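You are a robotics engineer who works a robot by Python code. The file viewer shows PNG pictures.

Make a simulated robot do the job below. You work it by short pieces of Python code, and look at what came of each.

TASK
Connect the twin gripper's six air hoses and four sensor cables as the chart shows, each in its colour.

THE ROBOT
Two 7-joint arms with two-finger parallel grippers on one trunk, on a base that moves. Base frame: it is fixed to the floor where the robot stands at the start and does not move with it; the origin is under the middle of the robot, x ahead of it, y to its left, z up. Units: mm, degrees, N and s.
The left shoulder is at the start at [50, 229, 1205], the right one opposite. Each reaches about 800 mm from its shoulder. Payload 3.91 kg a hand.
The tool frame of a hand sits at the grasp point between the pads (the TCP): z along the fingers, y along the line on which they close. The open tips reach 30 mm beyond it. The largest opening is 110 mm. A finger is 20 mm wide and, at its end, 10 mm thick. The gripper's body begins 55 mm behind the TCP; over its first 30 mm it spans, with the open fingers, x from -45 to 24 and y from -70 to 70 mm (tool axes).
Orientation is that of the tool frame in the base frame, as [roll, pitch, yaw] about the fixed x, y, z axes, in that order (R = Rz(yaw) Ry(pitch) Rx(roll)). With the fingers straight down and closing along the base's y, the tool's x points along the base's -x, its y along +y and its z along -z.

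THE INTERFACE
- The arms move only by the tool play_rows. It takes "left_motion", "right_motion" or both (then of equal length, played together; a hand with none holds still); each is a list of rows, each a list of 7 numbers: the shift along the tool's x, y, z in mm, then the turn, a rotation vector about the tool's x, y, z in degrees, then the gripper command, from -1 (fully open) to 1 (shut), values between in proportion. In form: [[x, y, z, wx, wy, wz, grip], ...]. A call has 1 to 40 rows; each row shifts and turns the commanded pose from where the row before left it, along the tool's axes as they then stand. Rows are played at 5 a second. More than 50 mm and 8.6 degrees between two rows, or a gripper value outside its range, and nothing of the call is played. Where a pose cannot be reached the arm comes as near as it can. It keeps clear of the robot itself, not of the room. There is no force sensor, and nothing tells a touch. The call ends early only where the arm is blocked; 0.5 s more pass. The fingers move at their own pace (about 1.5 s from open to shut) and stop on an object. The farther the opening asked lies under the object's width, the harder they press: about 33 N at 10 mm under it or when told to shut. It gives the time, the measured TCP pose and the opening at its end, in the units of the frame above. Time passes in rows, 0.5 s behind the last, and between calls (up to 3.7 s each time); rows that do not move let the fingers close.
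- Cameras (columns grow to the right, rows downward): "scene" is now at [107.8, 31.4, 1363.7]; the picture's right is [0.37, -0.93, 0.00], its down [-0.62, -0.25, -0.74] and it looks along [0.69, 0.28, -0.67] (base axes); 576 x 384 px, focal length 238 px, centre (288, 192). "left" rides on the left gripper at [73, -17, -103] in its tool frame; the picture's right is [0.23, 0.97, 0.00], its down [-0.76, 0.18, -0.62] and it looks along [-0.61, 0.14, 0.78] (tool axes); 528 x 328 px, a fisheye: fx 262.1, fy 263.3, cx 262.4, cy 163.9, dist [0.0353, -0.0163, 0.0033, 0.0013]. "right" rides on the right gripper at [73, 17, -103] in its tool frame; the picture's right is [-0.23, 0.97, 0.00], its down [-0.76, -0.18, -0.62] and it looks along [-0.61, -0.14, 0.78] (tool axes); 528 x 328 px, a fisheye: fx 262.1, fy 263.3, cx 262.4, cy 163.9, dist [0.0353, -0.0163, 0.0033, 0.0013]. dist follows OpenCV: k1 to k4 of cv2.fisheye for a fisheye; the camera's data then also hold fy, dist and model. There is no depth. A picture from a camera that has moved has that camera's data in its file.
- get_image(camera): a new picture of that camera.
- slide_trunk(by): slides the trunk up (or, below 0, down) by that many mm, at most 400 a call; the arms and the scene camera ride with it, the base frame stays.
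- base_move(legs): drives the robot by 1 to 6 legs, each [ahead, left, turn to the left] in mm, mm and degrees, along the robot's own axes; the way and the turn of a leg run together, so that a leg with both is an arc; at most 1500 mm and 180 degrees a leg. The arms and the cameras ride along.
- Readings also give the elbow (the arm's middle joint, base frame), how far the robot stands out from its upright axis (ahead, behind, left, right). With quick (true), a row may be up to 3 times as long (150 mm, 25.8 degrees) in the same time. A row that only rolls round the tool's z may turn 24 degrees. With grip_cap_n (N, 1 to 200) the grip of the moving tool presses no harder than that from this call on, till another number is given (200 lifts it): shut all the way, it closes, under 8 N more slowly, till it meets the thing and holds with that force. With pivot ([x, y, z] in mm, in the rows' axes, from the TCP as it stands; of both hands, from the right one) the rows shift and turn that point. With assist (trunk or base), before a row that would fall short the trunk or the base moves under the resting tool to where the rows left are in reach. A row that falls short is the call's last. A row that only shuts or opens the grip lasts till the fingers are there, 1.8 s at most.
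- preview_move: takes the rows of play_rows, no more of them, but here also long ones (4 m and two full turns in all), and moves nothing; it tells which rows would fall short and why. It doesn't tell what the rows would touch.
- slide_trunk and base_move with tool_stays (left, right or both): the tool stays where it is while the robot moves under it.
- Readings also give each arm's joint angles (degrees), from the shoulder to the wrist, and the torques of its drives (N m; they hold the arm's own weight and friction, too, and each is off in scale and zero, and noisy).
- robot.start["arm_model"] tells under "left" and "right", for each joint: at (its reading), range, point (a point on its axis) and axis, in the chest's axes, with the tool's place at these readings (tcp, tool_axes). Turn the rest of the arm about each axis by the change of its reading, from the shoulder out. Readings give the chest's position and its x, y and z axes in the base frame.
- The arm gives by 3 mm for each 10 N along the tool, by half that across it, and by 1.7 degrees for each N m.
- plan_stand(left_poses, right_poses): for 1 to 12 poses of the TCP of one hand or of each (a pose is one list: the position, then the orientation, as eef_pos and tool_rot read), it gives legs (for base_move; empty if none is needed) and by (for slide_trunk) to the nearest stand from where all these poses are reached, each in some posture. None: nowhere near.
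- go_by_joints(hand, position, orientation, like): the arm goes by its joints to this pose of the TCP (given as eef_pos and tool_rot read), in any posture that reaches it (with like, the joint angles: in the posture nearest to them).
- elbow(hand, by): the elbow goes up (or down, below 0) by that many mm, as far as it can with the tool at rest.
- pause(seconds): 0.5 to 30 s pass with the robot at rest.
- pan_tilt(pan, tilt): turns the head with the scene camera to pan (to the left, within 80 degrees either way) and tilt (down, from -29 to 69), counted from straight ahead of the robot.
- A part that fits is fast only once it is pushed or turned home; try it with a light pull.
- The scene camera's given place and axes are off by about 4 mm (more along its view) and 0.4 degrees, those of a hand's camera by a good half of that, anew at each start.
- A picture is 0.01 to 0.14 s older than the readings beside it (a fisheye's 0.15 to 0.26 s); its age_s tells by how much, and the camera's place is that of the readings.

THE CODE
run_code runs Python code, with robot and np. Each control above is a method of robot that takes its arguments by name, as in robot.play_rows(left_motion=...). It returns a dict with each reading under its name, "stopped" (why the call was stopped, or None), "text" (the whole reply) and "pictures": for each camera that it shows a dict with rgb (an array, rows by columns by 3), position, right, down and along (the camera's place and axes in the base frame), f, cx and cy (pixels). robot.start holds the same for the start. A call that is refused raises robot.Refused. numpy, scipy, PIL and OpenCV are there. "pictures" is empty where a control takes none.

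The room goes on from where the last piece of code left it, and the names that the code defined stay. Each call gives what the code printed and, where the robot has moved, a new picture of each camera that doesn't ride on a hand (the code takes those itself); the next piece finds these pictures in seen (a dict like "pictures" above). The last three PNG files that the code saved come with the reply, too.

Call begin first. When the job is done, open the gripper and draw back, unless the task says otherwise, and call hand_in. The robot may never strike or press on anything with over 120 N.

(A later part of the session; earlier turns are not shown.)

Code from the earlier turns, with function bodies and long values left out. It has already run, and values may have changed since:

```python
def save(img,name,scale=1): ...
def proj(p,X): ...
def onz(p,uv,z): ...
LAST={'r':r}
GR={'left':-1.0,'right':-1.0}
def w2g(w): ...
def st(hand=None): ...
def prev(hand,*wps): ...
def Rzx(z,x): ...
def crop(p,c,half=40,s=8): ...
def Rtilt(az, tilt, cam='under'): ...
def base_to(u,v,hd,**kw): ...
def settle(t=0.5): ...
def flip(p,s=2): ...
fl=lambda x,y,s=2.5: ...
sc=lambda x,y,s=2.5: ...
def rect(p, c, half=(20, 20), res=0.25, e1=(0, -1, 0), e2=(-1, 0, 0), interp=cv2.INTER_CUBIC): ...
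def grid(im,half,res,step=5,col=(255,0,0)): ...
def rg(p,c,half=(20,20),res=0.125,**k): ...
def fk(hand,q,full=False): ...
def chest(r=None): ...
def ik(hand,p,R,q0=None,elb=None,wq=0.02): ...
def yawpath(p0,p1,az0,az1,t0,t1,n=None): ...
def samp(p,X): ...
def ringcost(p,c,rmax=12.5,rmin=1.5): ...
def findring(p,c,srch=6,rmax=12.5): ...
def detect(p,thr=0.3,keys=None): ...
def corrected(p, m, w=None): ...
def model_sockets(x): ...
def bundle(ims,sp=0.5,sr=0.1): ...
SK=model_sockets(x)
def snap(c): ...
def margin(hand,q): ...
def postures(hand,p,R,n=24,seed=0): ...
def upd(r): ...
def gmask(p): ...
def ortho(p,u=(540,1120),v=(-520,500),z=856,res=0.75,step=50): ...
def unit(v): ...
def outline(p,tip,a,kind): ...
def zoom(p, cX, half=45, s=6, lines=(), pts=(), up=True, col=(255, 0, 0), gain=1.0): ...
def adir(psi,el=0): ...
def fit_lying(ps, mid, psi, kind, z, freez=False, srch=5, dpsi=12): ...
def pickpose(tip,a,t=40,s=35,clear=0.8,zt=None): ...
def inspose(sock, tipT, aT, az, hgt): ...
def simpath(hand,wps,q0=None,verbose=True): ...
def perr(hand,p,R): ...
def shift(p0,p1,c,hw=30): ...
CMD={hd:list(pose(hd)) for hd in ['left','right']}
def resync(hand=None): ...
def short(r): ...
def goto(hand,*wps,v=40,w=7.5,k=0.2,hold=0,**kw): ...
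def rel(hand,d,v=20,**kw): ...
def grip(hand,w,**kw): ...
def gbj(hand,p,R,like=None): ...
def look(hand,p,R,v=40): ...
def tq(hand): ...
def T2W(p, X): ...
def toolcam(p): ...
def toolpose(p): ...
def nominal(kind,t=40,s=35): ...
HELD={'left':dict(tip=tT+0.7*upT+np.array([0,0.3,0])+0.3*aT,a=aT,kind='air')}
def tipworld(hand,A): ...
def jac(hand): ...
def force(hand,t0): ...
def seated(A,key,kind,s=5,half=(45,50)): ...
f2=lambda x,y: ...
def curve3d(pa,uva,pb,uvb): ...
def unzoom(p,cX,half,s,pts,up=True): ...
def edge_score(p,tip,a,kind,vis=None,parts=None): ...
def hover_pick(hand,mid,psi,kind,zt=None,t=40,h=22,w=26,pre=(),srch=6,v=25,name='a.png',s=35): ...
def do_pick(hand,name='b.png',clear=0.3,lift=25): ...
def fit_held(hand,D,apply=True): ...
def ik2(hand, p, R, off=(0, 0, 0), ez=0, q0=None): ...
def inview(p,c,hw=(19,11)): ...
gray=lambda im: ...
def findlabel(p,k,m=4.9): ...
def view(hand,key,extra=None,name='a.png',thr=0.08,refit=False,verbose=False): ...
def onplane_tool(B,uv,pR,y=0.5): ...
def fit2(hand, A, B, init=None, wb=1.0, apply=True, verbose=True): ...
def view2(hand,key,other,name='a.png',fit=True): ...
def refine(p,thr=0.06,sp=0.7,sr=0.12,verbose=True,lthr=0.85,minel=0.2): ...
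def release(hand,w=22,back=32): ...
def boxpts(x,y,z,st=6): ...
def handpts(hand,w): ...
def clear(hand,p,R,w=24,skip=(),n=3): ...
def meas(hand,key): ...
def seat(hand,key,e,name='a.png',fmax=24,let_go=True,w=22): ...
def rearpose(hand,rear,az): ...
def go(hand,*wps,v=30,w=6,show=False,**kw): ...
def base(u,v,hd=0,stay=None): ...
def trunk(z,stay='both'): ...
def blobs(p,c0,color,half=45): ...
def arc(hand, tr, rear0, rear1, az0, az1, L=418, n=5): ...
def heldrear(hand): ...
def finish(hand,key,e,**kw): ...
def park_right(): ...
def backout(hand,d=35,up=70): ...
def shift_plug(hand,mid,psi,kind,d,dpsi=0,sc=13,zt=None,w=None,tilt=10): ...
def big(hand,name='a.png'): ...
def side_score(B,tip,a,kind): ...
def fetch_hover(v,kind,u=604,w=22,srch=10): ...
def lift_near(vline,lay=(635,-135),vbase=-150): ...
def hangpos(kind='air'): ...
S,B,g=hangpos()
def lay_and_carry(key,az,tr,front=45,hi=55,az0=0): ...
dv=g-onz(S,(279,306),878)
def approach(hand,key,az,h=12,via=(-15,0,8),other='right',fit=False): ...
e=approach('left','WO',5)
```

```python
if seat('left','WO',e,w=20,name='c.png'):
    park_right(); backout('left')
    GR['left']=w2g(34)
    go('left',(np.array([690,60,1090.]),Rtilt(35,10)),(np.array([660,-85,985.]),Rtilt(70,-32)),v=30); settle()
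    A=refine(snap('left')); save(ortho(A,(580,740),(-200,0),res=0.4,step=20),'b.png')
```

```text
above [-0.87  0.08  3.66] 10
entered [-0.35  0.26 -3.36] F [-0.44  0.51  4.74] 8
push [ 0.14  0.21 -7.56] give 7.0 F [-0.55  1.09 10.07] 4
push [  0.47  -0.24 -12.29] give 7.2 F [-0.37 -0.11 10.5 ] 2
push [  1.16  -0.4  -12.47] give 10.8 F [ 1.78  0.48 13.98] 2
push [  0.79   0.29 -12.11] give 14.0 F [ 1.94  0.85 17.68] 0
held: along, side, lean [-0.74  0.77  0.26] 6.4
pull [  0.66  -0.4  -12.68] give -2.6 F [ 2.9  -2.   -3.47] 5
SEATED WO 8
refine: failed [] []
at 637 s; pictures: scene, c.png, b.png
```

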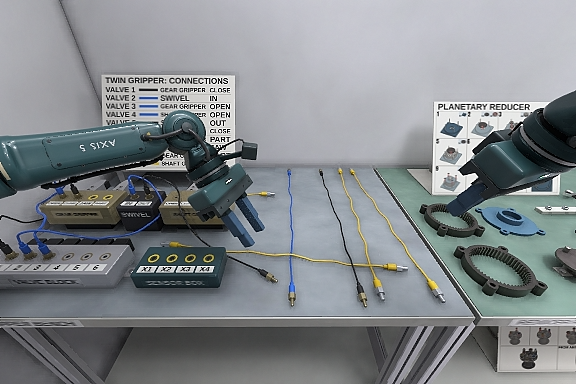

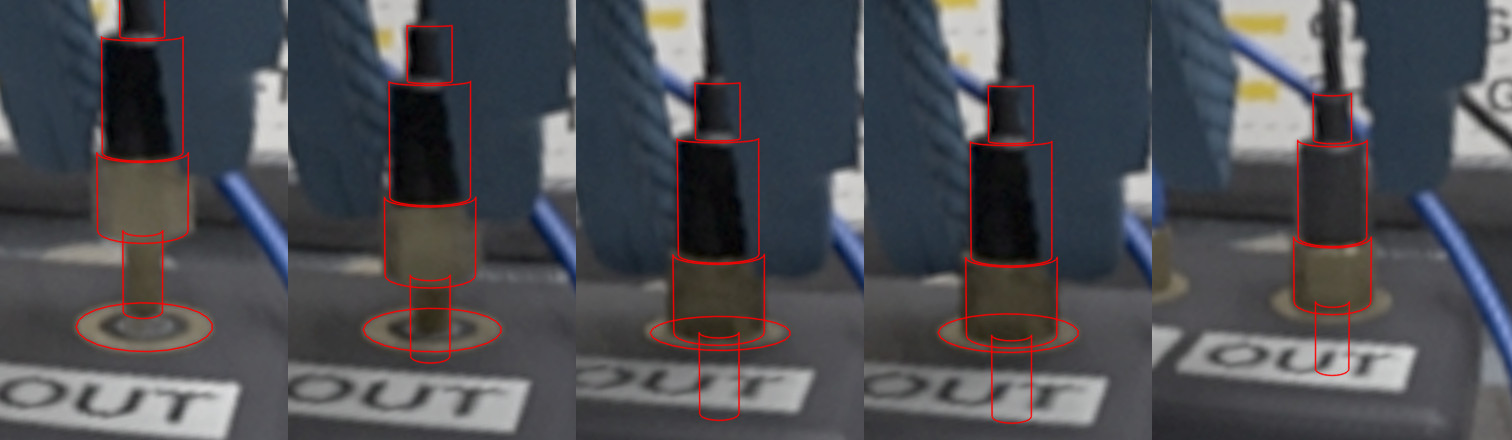

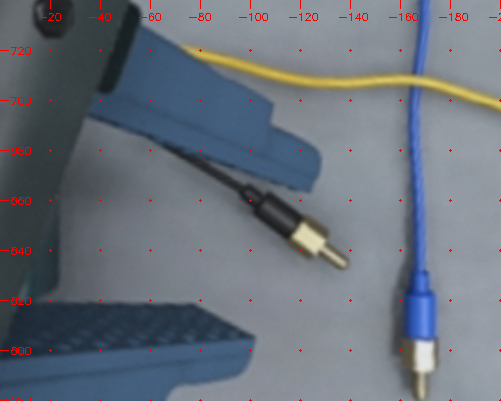

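```python
a=adir(-126); pp,RR=pickpose(np.array([648,-118,856])+24*a,a,38,35.5); print(clear('left',pp,RR,24))
hover_pick('left',(648,-118),-126,'air',t=38,s=35.5,w=24)
do_pick('left',clear=-1.0); H=HELD['left']
def dist_fix(wps,fix): 
    H=HELD['left']; return [round(np.linalg.norm(p+R@(H['tip']-49.5*H['a'])-fix)) for p,R in wps]
def upright(az_pick,t,p1,az1=10):
    p0,R0_=CMD['left']; q=p0+[0,5,70]
    return [(q,R0_)]+yawpath(q,p1,az_pick,az1,-t,90-t,4)
fix=SK['WO']+[0,0,38]
wps=upright(54,38,(640,-40,1140))+[rearpose('left',(640,130,1260),5),rearpose('left',(635,310,1303),5)]
print(dist_fix(wps,fix))
go('left',*wps,v=16,w=5,show=True); settle()
A=snap('left'); fit_held('left',A,apply=False)
r=upd(robot.pan_tilt(pan=25,tilt=25))
```

```text
[(3.8, 'body', 'sbox'), (37.4, 'finger', 'sbox'), (43.8, 'body', 'table')]
plug [ 648.69 -117.79 -126.36] score 16.5 refined False true-cmd [ 0.02 -0.42 -1.54]
F down [0.24 0.52 0.37]
width 11.0 11.0
held: along, side, lean [ 1.1   0.69 -0.9 ] 11.6
[337, 320, 313, 319, 336, 358, 407]
[662. -94. 975.] q [ 93.  31. -92.  80. -50.  82. -80.] err 0.0 elb [ 520.  214. 1122.] wr [ 731.   -0. 1125.]
[ 657.  -81. 1016.] q [105.  28. -95.  86. -62.  90. -79.] err 0.0 elb [ 519.  198. 1180.] wr [ 694.  -46. 1200.]
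[ 651.  -67. 1058.] q [115.  26. -97.  96. -74.  93. -80.] err 0.0 elb [ 504.  192. 1227.] wr [ 631.  -79. 1246.]
[ 646.  -54. 1099.] q [124.  29. -98. 109. -89.  93. -81.] err 0.0 elb [ 481.  203. 1261.] wr [ 558.  -87. 1264.]
[ 640.  -40. 1140.] q [ 130.   34.  -99.  124. -107.   91.  -82.] err 0.0 elb [ 452.  231. 1275.] wr [ 493.  -66. 1257.]
[ 616.  127. 1258.] q [ 140.   64.  -89.  117.  -94.   93. -124.] err 0.0 elb [ 345.  343. 1225.] wr [ 467.  112. 1375.]
[ 611.  307. 1301.] q [ 143.   77.  -87.   96.  -94.   95. -159.] err 0.0 elb [ 299.  371. 1179.] wr [ 462.  292. 1418.]
held: along, side, lean [-0.27  0.47 -0.16] 8.9
at 656 s; pictures: scene, a.png, b.png
```

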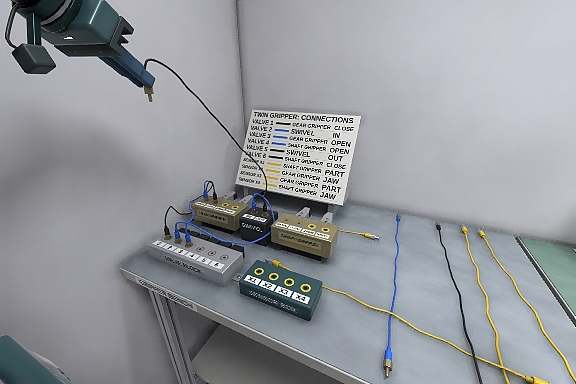

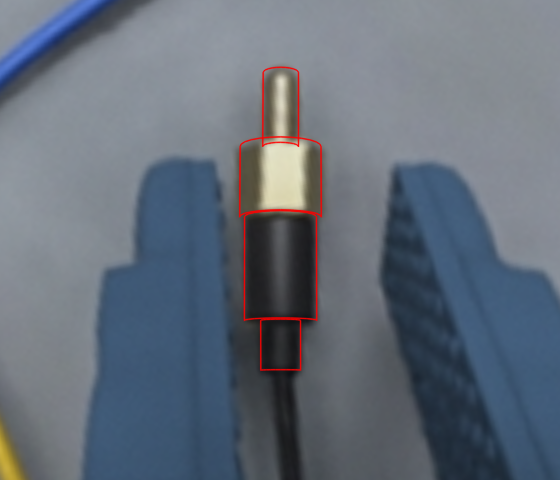

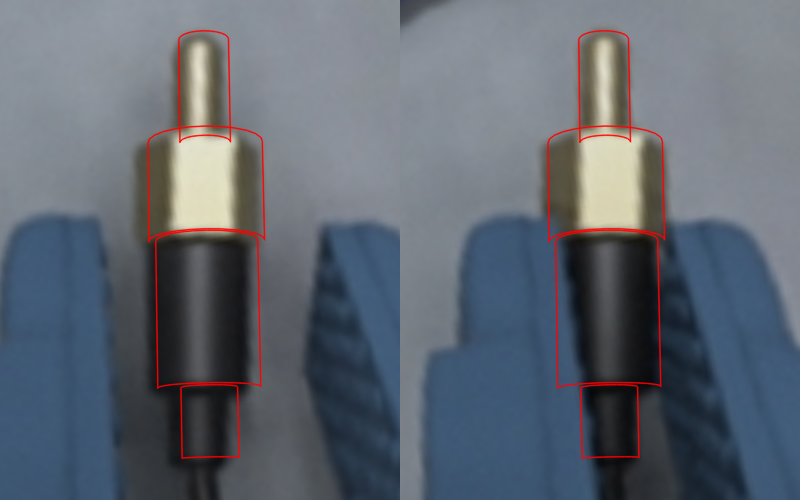

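```python
def side_front(u=690,v=-20):
    GR['right']=w2g(2)
    go('right',(np.array([660,min(v-150,-200),1070.]),Rtilt(45,42)),(np.array([u,v,1030.]),Rtilt(55,45))); settle()
wps=[rearpose('left',(565,320,1215),5),rearpose('left',(560,300,1090),8),rearpose('left',(610,265,1030),10),rearpose('left',SK['V5']+[-5,0,49.5+70],10)]
print(dist_fix(wps,fix))
go('left',*wps,v=14,w=5,show=True)
r=upd(robot.pan_tilt(pan=25,tilt=32))
side_front(685,-50)
e=view2('left','V5','right',None); big('left')
S=snap('scene'); save(zoom(S,[760,230,940.],(90,60),5,gain=1.1),'b.png')
```

```text
[387, 320, 245, 190]
[ 541.  317. 1213.] q [ 146.   97.  -89.  117.  -93.   96. -158.] err 0.0 elb [ 235.  386. 1088.] wr [ 392.  302. 1330.]
[ 536.  296. 1088.] q [ 140.  116. -101.  136. -105.   84. -153.] err 0.0 elb [ 176.  364. 1013.] wr [ 388.  273. 1205.]
[ 586.  260. 1028.] q [ 135.  108. -117.  139. -123.   72. -136.] err 0.0 elb [ 196.  376. 1042.] wr [ 439.  232. 1145.]
[ 639.  249. 1013.] q [ 131.   96. -124.  131. -129.   64. -126.] err 0.0 elb [ 244.  386. 1088.] wr [ 492.  221. 1130.]
fit2 along,side,across,lean,pitch [-0.67  0.45  0.5   0.23  0.81] -> tool tilt 52.8 tip [22.78  0.52 47.4 ]
tip-socket [-5.71  0.22 70.74] axis [-0.02  0.02 -1.  ] true-cmd [ 0.19  0.11 -0.11] 2 4 marks
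at 668 s; pictures: scene, a.png, b.png
```

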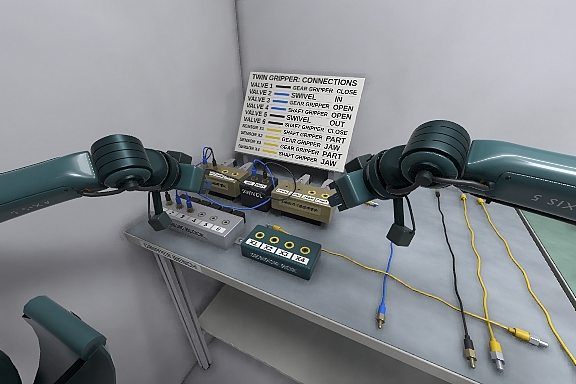

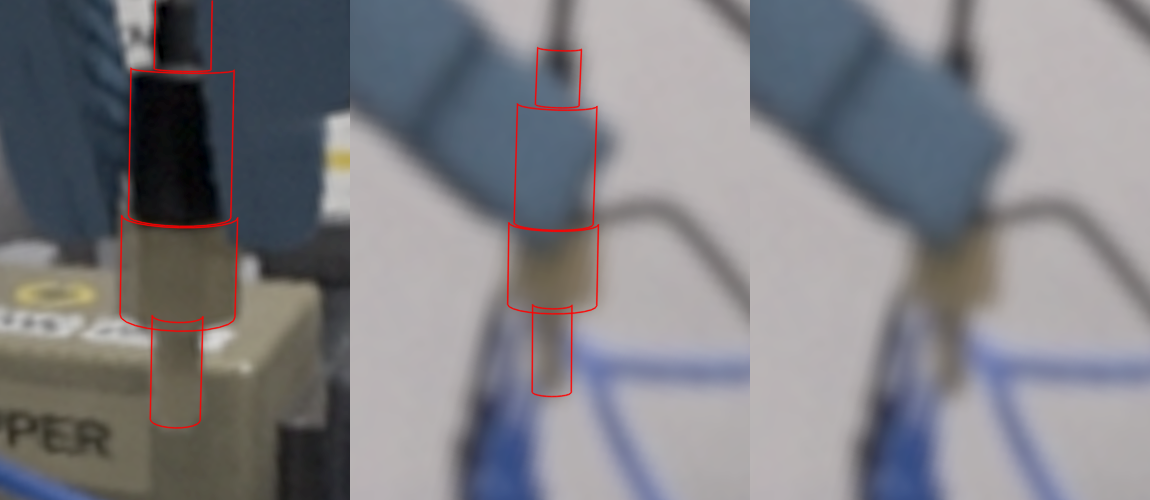

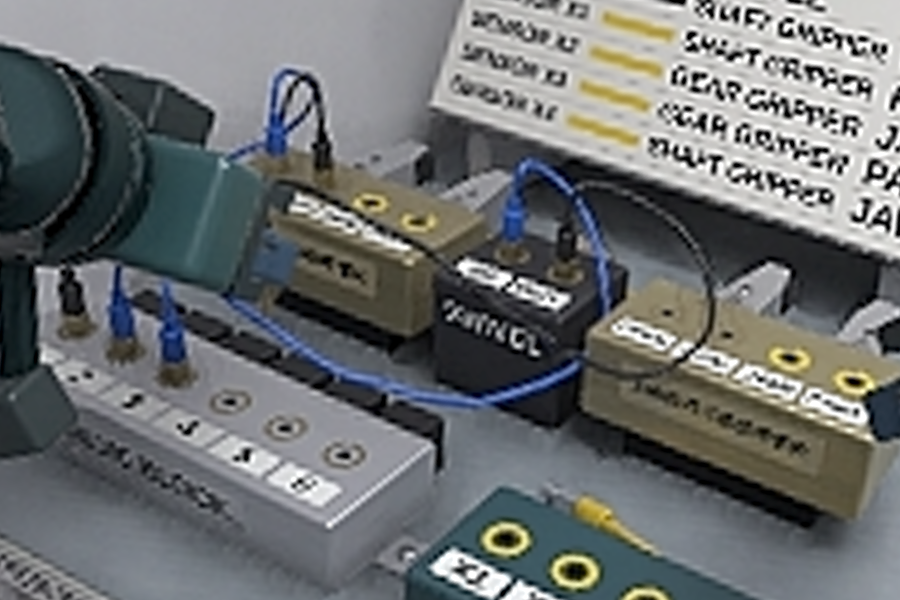

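```python
e=approach('left','V5',10,via=(-3,0,25))
if np.hypot(e[0],e[1])<3: seat('left','V5',e,name='b.png')
```

```text
[(8.0, 'finger', 'valve'), (37.1, 'finger', 'coils'), (46.8, 'finger', 'plugV3')]
tip-socket [ 0.45 -0.56 10.84] axis [-0.    0.01 -1.  ] true-cmd [ 0.77 -0.63 -1.22] 5 5 marks
above [0.05 0.43 4.99] 4
entered [ 0.1   0.17 -5.13] F [3.11 0.84 2.55] 2
push [ 0.79 -0.66 -8.55] give 6.0 F [ 0.35  1.07 10.61] 0
push [  0.49   0.08 -12.2 ] give 7.3 F [ 0.78  1.63 11.77] 3
push [  1.02  -0.   -12.26] give 11.0 F [-2.    1.91 16.74] 3
held: along, side, lean [-0.36  0.47  0.85] 6.1
pull [ -0.48  -0.18 -11.25] give -1.3 F [ 5.   -0.57 -5.74] 0
SEATED V5 4
at 681 s; pictures: scene, a.png, b.png
```

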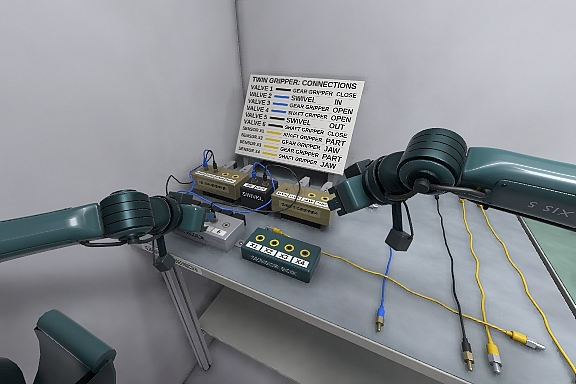

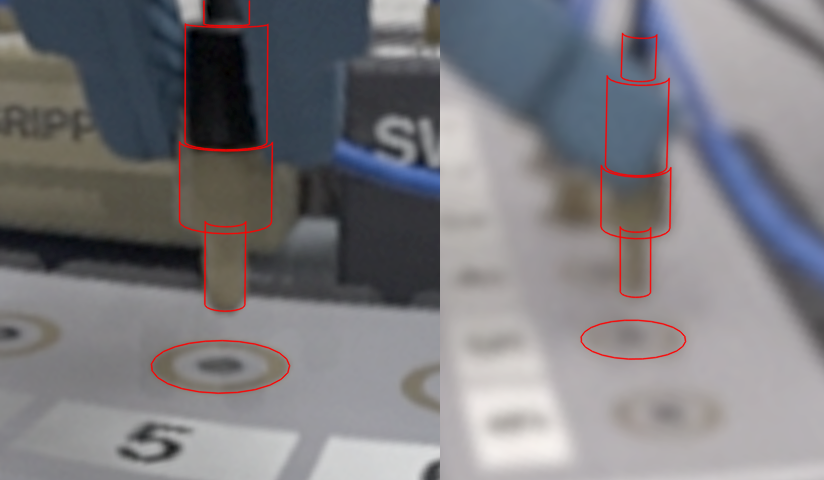

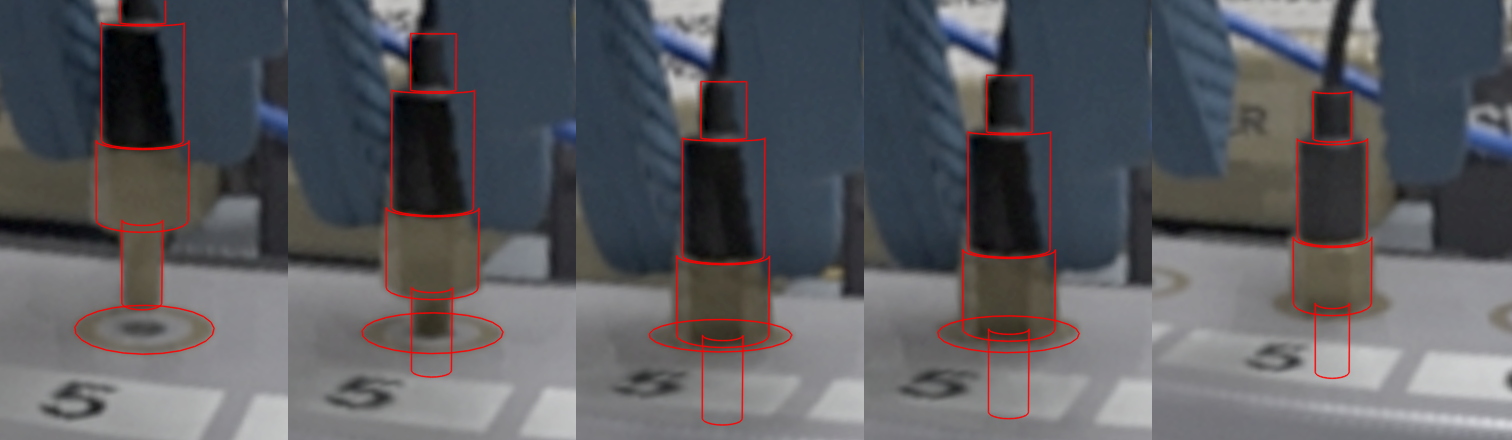

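```python
GR['right']=-1
go('right',(np.array([740,-110,1050.]),Rtilt(50,42))); settle(); B=refine(snap('right'))
park_right(); backout('left',30,100)
GR['left']=-1
go('left',(np.array([680,170,1110.]),Rtilt(5,25)),(np.array([770,130,1110.]),Rtilt(0,3))); settle()
A=refine(snap('left'),verbose=False); save(ortho(A,(700,920),(-30,330),z=931,res=0.4,step=20),'a.png')
zc=[800,140,950.]; save(zoom(B,zc,(110,75),5,gain=1.2),'b.png')
```

```text
refine right [ 0.09  0.31 -0.04 -0.03 -0.1   0.04] SP:0.0 SJ:0.0 X1:0.1
at 691 s; pictures: scene, a.png, b.png
```

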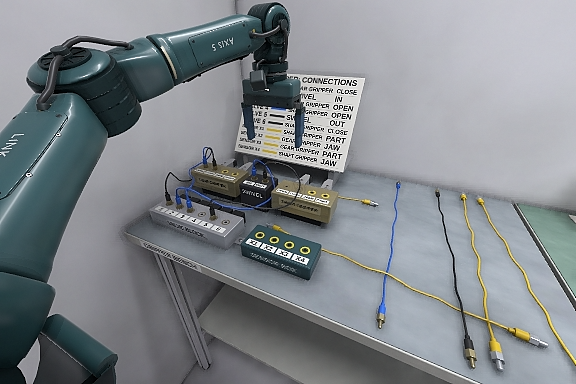

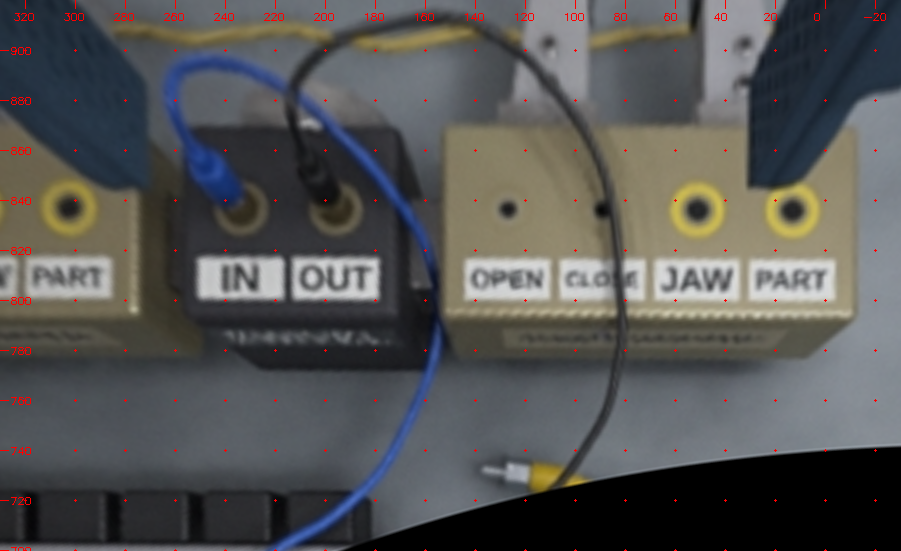

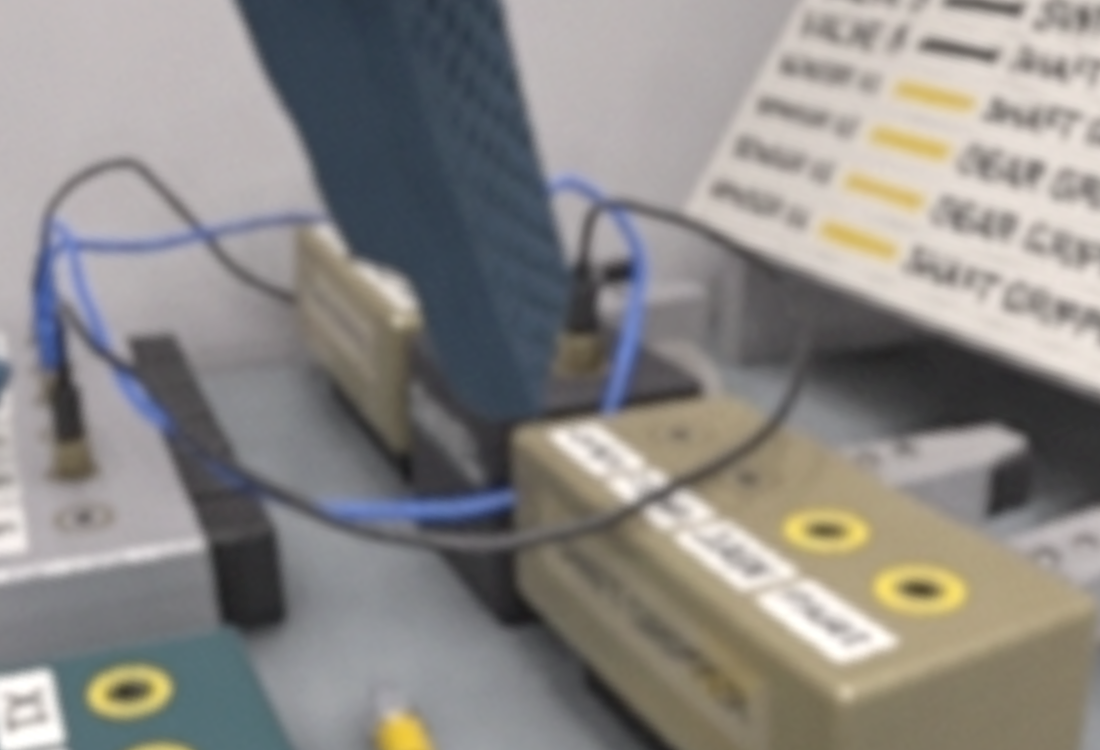

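```python
ub=unzoom(B,zc,(110,75),5,[(810,330),(790,400),(745,445),(690,478),(620,515),(550,537),(480,545),(400,537),(320,515),(240,478)])
print(curve3d(A,[proj(A,[u,v,931]) for u,v in [(860,90),(836,84),(810,82),(795,81),(770,84),(745,93)]],B,ub))
R=Rtilt(0,0); ph=np.array([804,82,931.2+31]); print(clear('left',ph,R,20))
GR['left']=w2g(22)
go('left',(ph+[0,0,30],R),v=20); settle(); A2=refine(snap('left'),verbose=False); d=toolpose(A2)[0]-CMD['left'][0]; print(d,len(A2.get('marks',[])))
save(ortho(A2,(760,860),(30,150),z=935,res=0.25,step=10),'a.png')
```

```text
[[849.47  91.42 948.64   0.14]
 [830.57  85.08 941.63   0.09]
 [808.07  82.5  935.61   0.24]
 [794.51  81.15 932.35   0.26]
 [770.58  83.79 928.89   0.12]
 [745.28  92.89 929.48   0.03]]
[(0.6, 'finger', 'shaft'), (48.0, 'finger', 'swivel'), (52.4, 'finger', 'jaws')]
[-0.58  0.07  0.76] 9
at 693 s; pictures: scene, a.png
```

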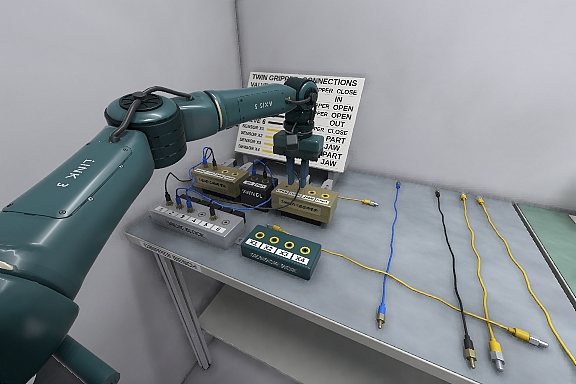

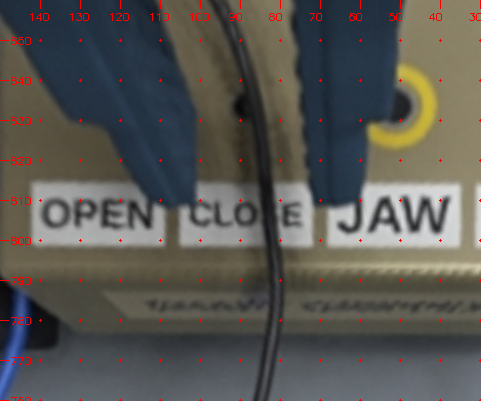

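```python
ph=np.array([777,83,922+31.]); print(clear('left',ph,R,22),clear('left',np.array([774,160,908+31.]),R,14))
go('left',(np.array([777,83,985.]),R),(ph,R),v=8); print(grip('left',0))
go('left',(ph+[0,10,18],R),(np.array([776,160,968.]),R),(np.array([774,161,941.]),R),v=8); settle()
grip('left',14); rel('left',[-5,0,30],v=6); GR['left']=-1
go('left',(np.array([770,130,1090.]),Rtilt(0,3)),v=20); settle()
A=refine(snap('left'),verbose=False); save(ortho(A,(720,920),(-30,330),z=931,res=0.45,step=20),'a.png')
S=snap('scene'); save(zoom(S,[760,200,940.],(90,60),5,gain=1.1),'b.png')
```

```text
[(8.0, 'finger', 'shaft'), (44.7, 'finger', 'swivel'), (57.3, 'body', 'plugWO')] [(9.0, 'finger', 'swivel'), (11.0, 'finger', 'shaft'), (27.0, 'body', 'plugWO')]
2.8
at 705 s; pictures: scene, a.png, b.png
```

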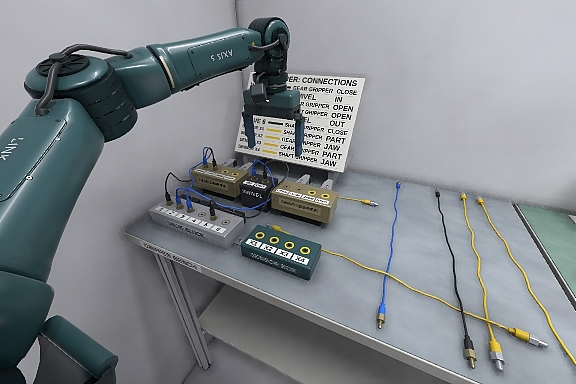

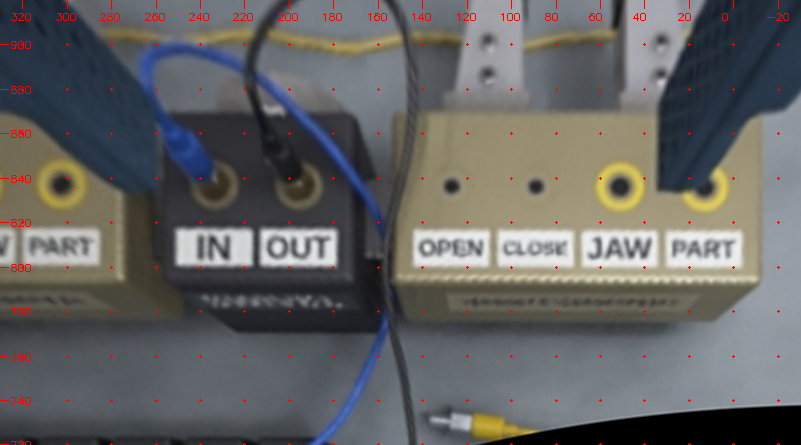

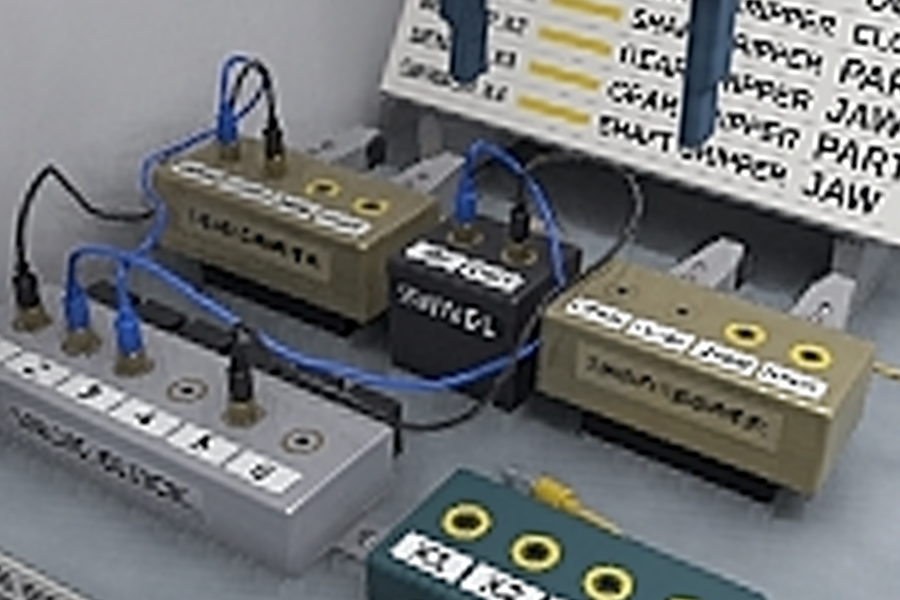

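```python
fetch_hover(-303,'air',600)
```

```text
base [ 264.11 -233.17] -0.6000000000000014 [463.0, 295.0, 543.0, 600.0]
plug [ 603.58 -304.02  181.17] score 16.3 refined False true-cmd [0.6  1.15 0.5 ]
left p [ 623.79 -300.92  904.7 ] z [-0.64  0.   -0.77] x [-0.77  0.    0.64] w 22.2 elb [ 630.62  -31.83 1108.6 ] q [91.9, -1.3, -103.8, 69.5, -46.0, 92.9, -112.9]
at 715 s; pictures: scene, a.png
```

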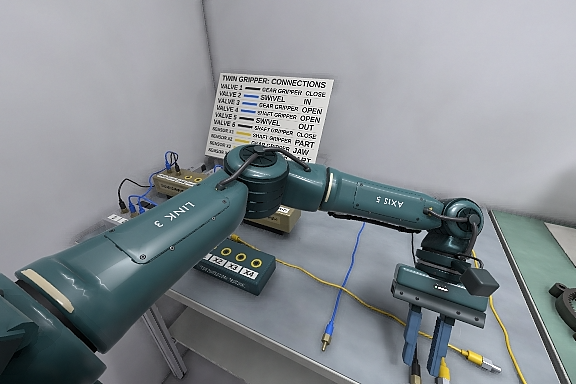

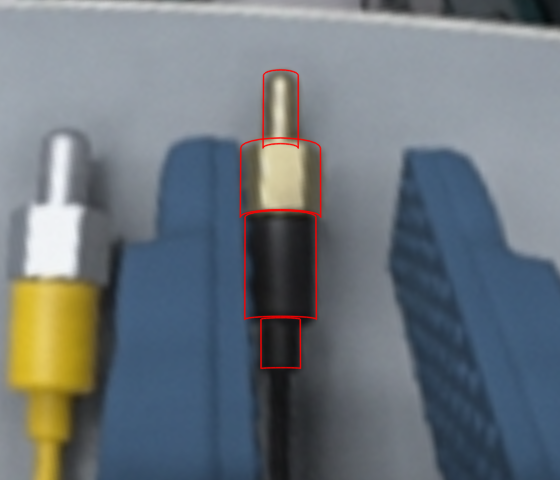

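```python
do_pick('left',clear=-1.0,name='c.png'); H=HELD['left']
def lift_near(vline,lay=(635,-135),vbase=-150):
    p0,R0_=CMD['left']
    go('left',(p0+[10,5,90],Rtilt(0,-35)),(np.array([690,vline,1100.]),Rtilt(0,-5)),(np.array([740,vline,1180.]),Rtilt(0,30)),v=20,w=5)
    trunk(1200); upd(robot.pan_tilt(pan=0,tilt=32))
    go('left',(np.array([770,vline,1290.]),Rtilt(0,48)),(np.array([760,vline,1370.]),Rtilt(0,50)),v=10,w=4)
    base(190,vbase,stay='left')
    tgt=np.array([lay[0]-62,lay[1]-5,1362.]); d=np.linalg.norm(tgt-CMD['left'][0])
    go('left',(tgt,Rtilt(0,50)),v=d/25.9); settle(3)
    A=snap('left'); fit_held('left',A,apply=False)
lift_near(-290,(622,-238),-215)
```

```text
F down [0.9  0.21 0.74]
width 11.0 11.0
held: along, side, lean [ 0.09  0.48 -0.64] 11.0
base [ 190.51 -210.21] -0.7000000000000028 [597.0, 295.0, 295.0, 601.0]
held: along, side, lean [-0.17 -0.38 -0.69] 10.5
at 746 s; pictures: scene, c.png
```

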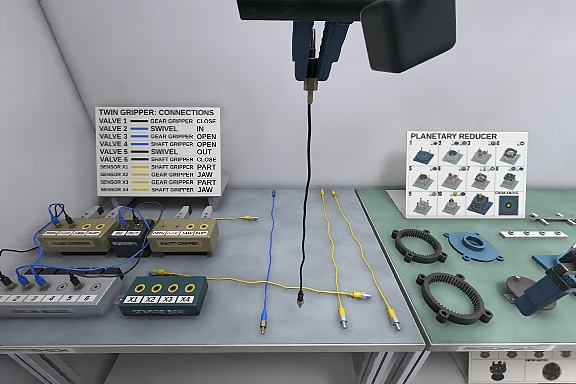

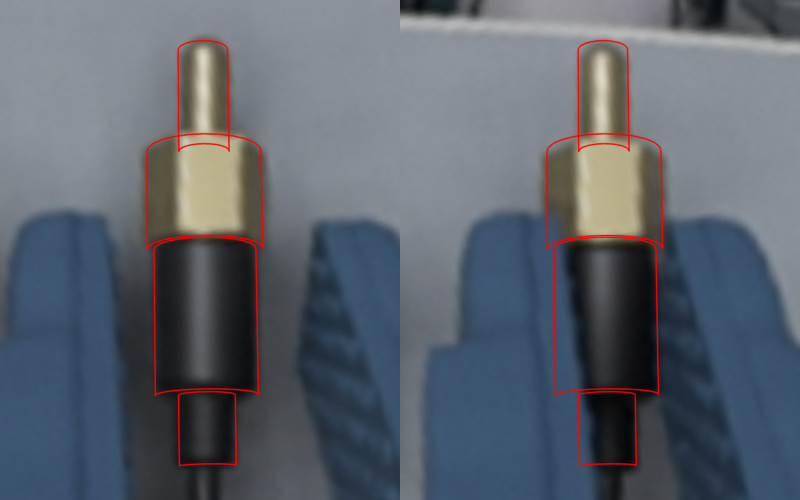

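```python
def lay_and_carry(key,az,tr,front=45,hi=55,az0=0,obs=((670,-300,1080,42),(745,-170,1055,48)),first=(15,65,-62)):
    p0,R0_=CMD['left']; H=HELD['left']
    go('left',(p0+[0,0,-36],R0_),v=6); settle()
    go('left',(p0+np.array(first),R0_),v=10)
    hd=adir(az)
    wps=arc('left',tr,heldrear('left'),SK[key]+[0,0,49.5+hi]-hd*front,az0,az,L=412)
    go('left',*wps[:3],v=14); trunk(1107); go('left',*wps[3:],v=14)
    GR['right']=w2g(2)
    go('right',*[(np.array(o[:3],float),Rtilt(o[3],46)) for o in obs]); settle()
lay_and_carry('SC',8,(640,-192,856),front=25,hi=45)
e=view2('left','SC','right',None); big('left')
```

```text
fit2 along,side,across,lean,pitch [ 0.4   0.68 -1.32 -0.95  5.29] -> tool tilt 55.3 tip [21.52  0.39 48.53]
tip-socket [-24.18  -4.38  43.35] axis [-0.09 -0.02 -1.  ] true-cmd [ 1.   -0.7  -1.13] 7 0 marks
at 766 s; pictures: scene, a.png
```

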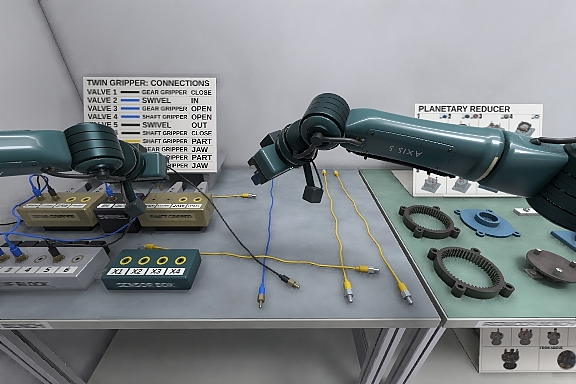

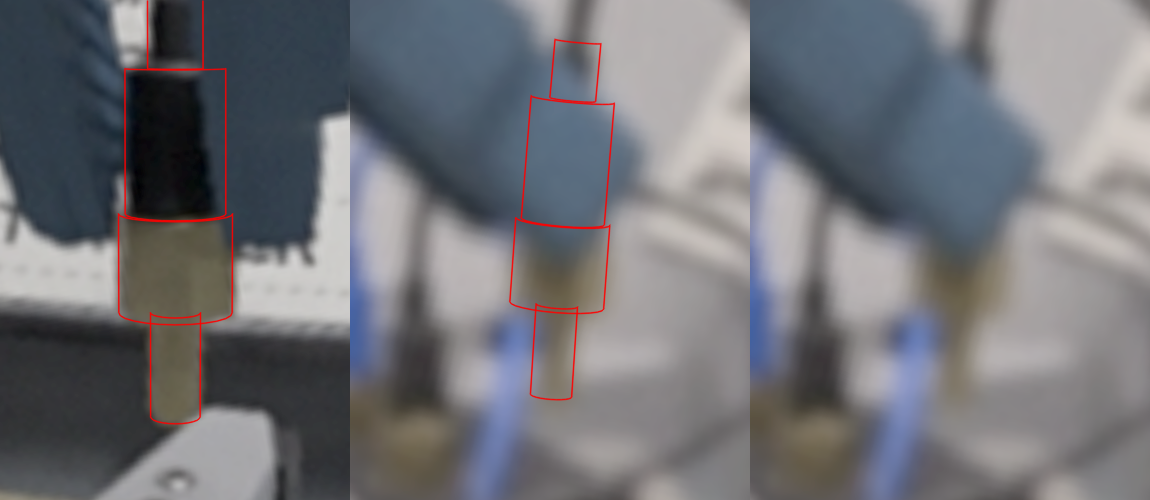

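```python
def reset_held(hand,t,s,al):
    H=HELD[hand]; tT,aT=nominal(H['kind'],t,s); up=np.array([aT[2],0,-aT[0]]); H['tip']=tT+0.5*up+al*aT+[0,.5,0]; H['a']=aT.copy()
reset_held('left',40,35,0)
go('right',(np.array([775,-150,1040.]),Rtilt(42,42))); settle()
e=view2('left','SC','right',None); big('left')
```

```text
fit2 along,side,across,lean,pitch [ 0.04  0.54 -0.15 -0.7   3.76] -> tool tilt 53.8 tip [21.65  0.32 47.73]
tip-socket [-24.85  -4.59  43.79] axis [-0.07 -0.02 -1.  ] true-cmd [ 1.01 -0.75 -1.11] 7 3 marks
at 767 s; pictures: scene, a.png
```

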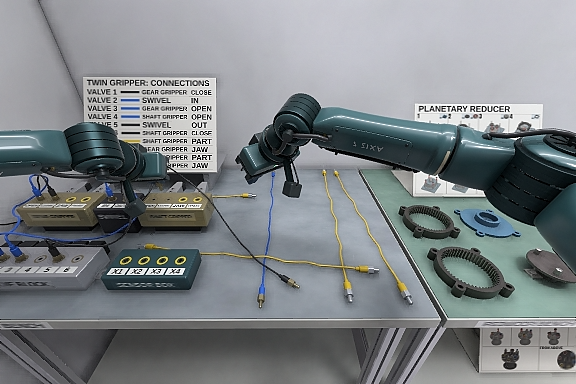

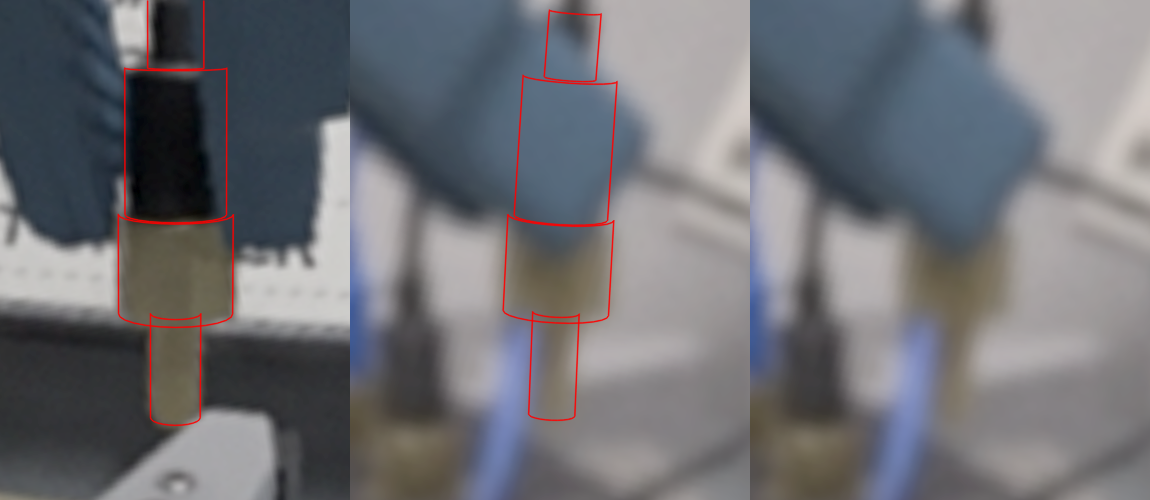

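```python
e=approach('left','SC',8,via=(-8,0,15))
if np.hypot(e[0],e[1])<3 and seat('left','SC',e,name='c.png'):
    go('right',(np.array([670,-330,1090.]),Rtilt(40,35)),(np.array([560,-520,1090.]),Rtilt(10,20))); backout('left')
    GR['left']=w2g(34)
    go('left',(np.array([690,-50,1090.]),Rtilt(35,10)),(np.array([652,-190,985.]),Rtilt(60,-32)),v=30); settle()
    A=refine(snap('left')); save(ortho(A,(570,730),(-300,-100),res=0.4,step=20),'b.png')
```

```text
[(7.0, 'finger', 'shaft'), (34.4, 'finger', 'jaws'), (43.3, 'finger', 'swivel')]
tip-socket [-0.03 -0.34 12.64] axis [-0. -0. -1.] true-cmd [ 1.18 -0.9  -0.34] 8 3 marks
above [ 0.08 -0.05  4.27] 7
entered [-0.5   0.15 -5.4 ] F [ 1.07 -1.38  3.32] 4
push [ 0.26  0.   -7.58] give 7.0 F [-0.33 -0.67  9.94] 4
push [  0.04   0.06 -12.05] give 7.5 F [ 0.72 -0.53 10.29] 3
push [  0.46   0.04 -12.16] give 11.2 F [ 0.   -0.02 15.45] 3
held: along, side, lean [-0.31  0.39 -0.24] 6.6
pull [  0.4    0.04 -12.37] give -2.5 F [ 3.94 -1.2  -2.69] 3
SEATED SC 5
refine: failed [] []
at 792 s; pictures: scene, a.png, c.png, b.png
```

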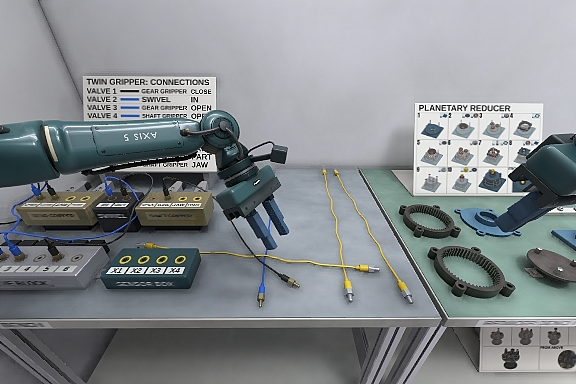

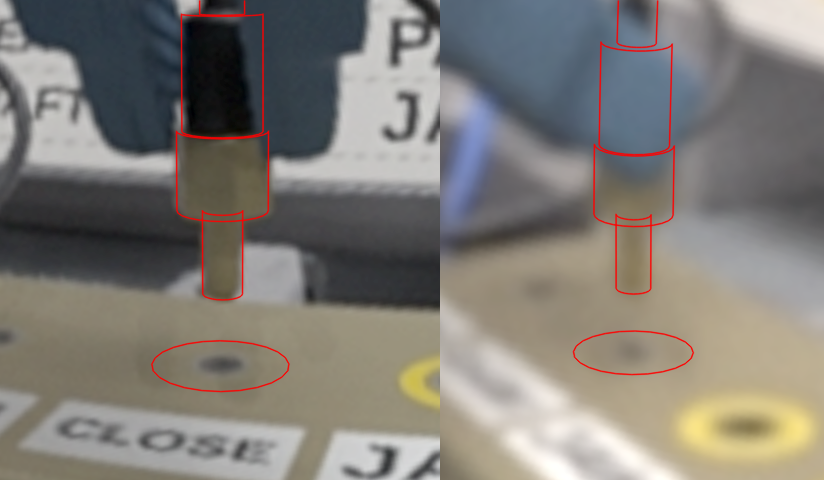

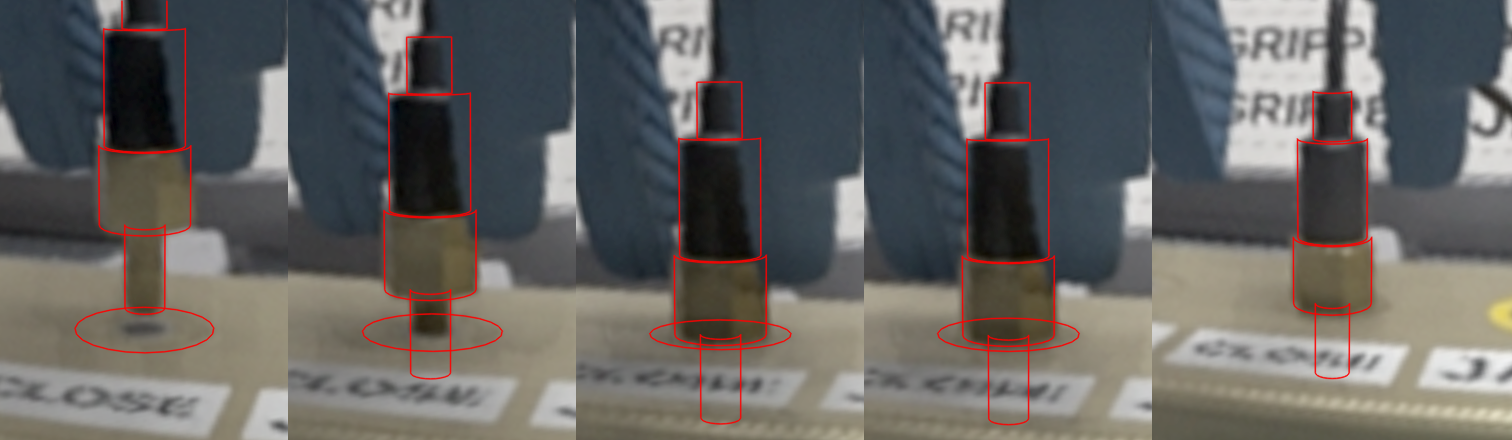

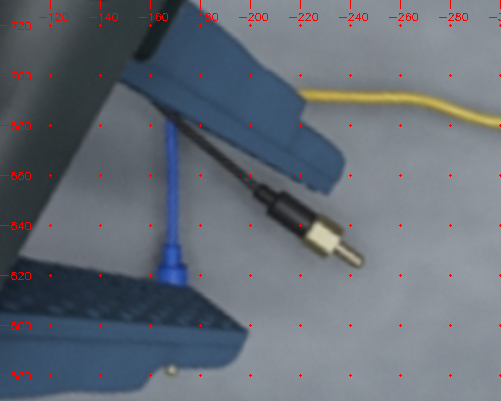

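```python
hover_pick('left',(639,-225),-127,'air',t=38,s=35.5,w=24,name='c.png')
do_pick('left',clear=-1.0,name='c.png'); H=HELD['left']
fix=SK['SC']+[0,0,38]
wps=upright(53,38,(640,-130,1140))+[rearpose('left',(630,40,1230),5),rearpose('left',(590,200,1200),0),rearpose('left',(580,230,1080),0),rearpose('left',SK['V6']+[-5,0,49.5+70],0)]
print(dist_fix(wps,fix))
go('left',*wps,v=16,w=5,show=True)
r=upd(robot.pan_tilt(pan=25,tilt=32))
side_front(680,-90)
e=view2('left','V6','right',None); big('left')
```

```text
plug [ 639.73 -224.16 -125.56] score 16.9 refined False true-cmd [ 0.89 -1.    0.35]
F down [0.18 1.58 1.74]
width 11.2 11.2
held: along, side, lean [0.54 0.54 0.06] 12.0
[341, 320, 309, 311, 325, 337, 356, 313, 220]
[ 652. -200.  974.] q [  99.   25. -100.   80.  -44.   75.  -78.] err 0.0 elb [ 530.  127. 1145.] wr [ 720. -105. 1124.]
[ 649. -182. 1016.] q [ 111.   21. -103.   83.  -55.   84.  -78.] err 0.0 elb [ 523.  104. 1208.] wr [ 687. -148. 1199.]
[ 646. -165. 1057.] q [ 122.   19. -105.   92.  -67.   87.  -79.] err 0.0 elb [ 500.   96. 1260.] wr [ 626. -177. 1246.]
[ 643. -147. 1099.] q [ 132.   21. -107.  105.  -82.   86.  -80.] err 0.0 elb [ 470.  105. 1298.] wr [ 556. -181. 1264.]
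[ 640. -130. 1140.] q [ 139.   26. -108.  120. -101.   83.  -78.] err 0.0 elb [ 438.  134. 1317.] wr [ 492. -156. 1257.]
[ 606.   37. 1228.] q [ 149.   62. -103.  124.  -93.   87. -114.] err 0.0 elb [ 333.  279. 1243.] wr [ 457.   24. 1345.]
[ 566.  199. 1198.] q [ 151.   94. -100.  123.  -91.   90. -151.] err 0.0 elb [ 247.  326. 1100.] wr [ 416.  200. 1315.]
[ 556.  229. 1078.] q [ 145.  115. -108.  132. -102.   79. -162.] err 0.0 elb [ 183.  304. 1007.] wr [ 406.  230. 1195.]
[ 638.  215. 1012.] q [ 138.  104. -127.  125. -115.   58. -151.] err 0.0 elb [ 217.  321. 1055.] wr [ 488.  215. 1129.]
fit2 along,side,across,lean,pitch [-0.3   0.68  0.36 -0.5   2.01] -> tool tilt 54.0 tip [22.76  0.52 47.09]
tip-socket [-6.2  -1.06 70.33] axis [-0.04 -0.01 -1.  ] true-cmd [-0.24 -0.77 -0.31] 4 5 marks
at 817 s; pictures: scene, c.png, a.png
```

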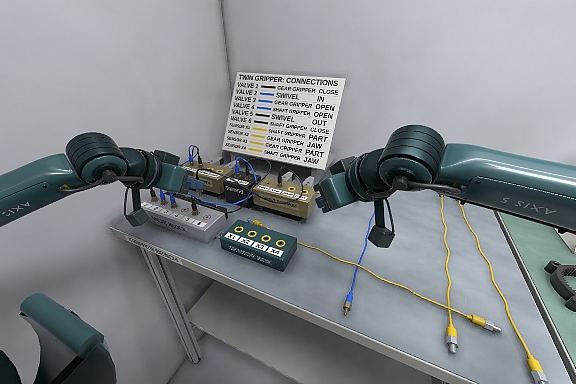

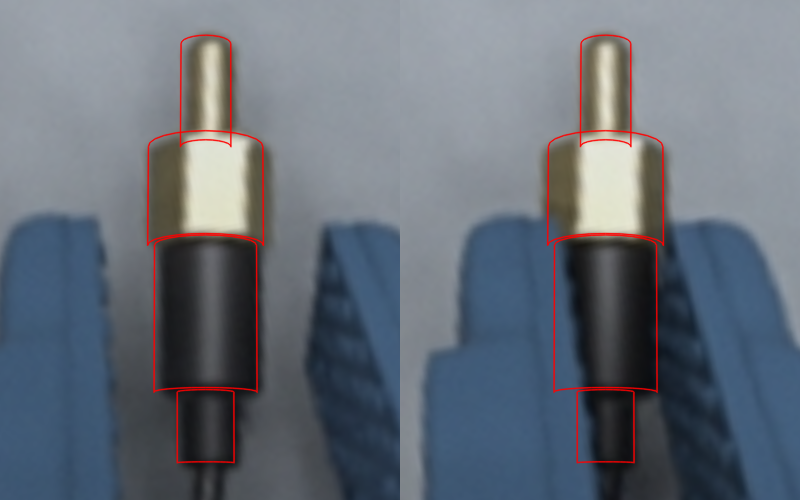

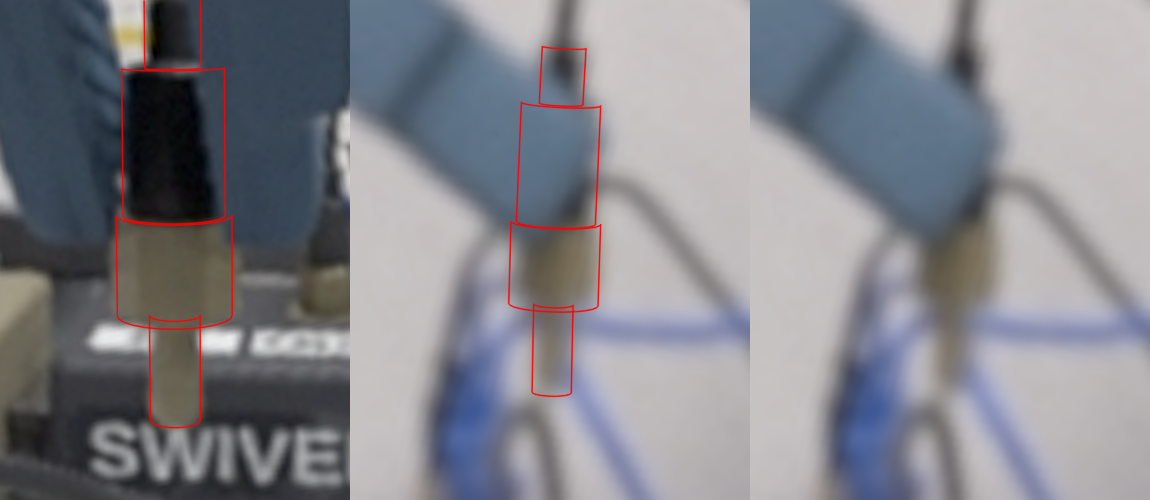

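```python
e=approach('left','V6',0,via=(-3,0,25))
if np.hypot(e[0],e[1])<3 and seat('left','V6',e,name='b.png',w=20):
    go('right',(np.array([670,-300,1090.]),Rtilt(40,35)),(np.array([560,-520,1090.]),Rtilt(10,20))); backout('left',30,100)
    GR['left']=-1
    go('left',(np.array([680,120,1110.]),Rtilt(5,25)),(np.array([740,90,1110.]),Rtilt(0,0))); settle()
    A=refine(snap('left'),verbose=False); save(ortho(A,(680,920),(-80,300),z=931,res=0.45,step=20),'c.png')
```

```text
[(7.6, 'finger', 'valve'), (9.5, 'finger', 'plugV5'), (40.1, 'finger', 'coils')]
tip-socket [ 1.31 -0.09 11.1 ] axis [-0. -0. -1.] true-cmd [ 1.25 -0.79 -1.11] 5 5 marks
above [-0.57  0.27  3.92] 6
entered [-0.36 -0.11 -4.43] F [0.74 2.26 2.76] 5
push [-0.18 -0.19 -6.93] give 7.6 F [-0.26  3.15 10.82] 4
push [  0.75  -0.26 -11.33] give 8.2 F [-1.    1.76 11.72] 4
push [  1.68  -0.31 -11.32] give 11.9 F [-0.76  2.61 17.49] 3
held: along, side, lean [ 0.7   0.23 -0.39] 5.9
pull [  0.89  -0.09 -11.41] give -2.3 F [ 4.64  0.54 -3.78] 4
SEATED V6 6
at 840 s; pictures: scene, a.png, b.png, c.png
```

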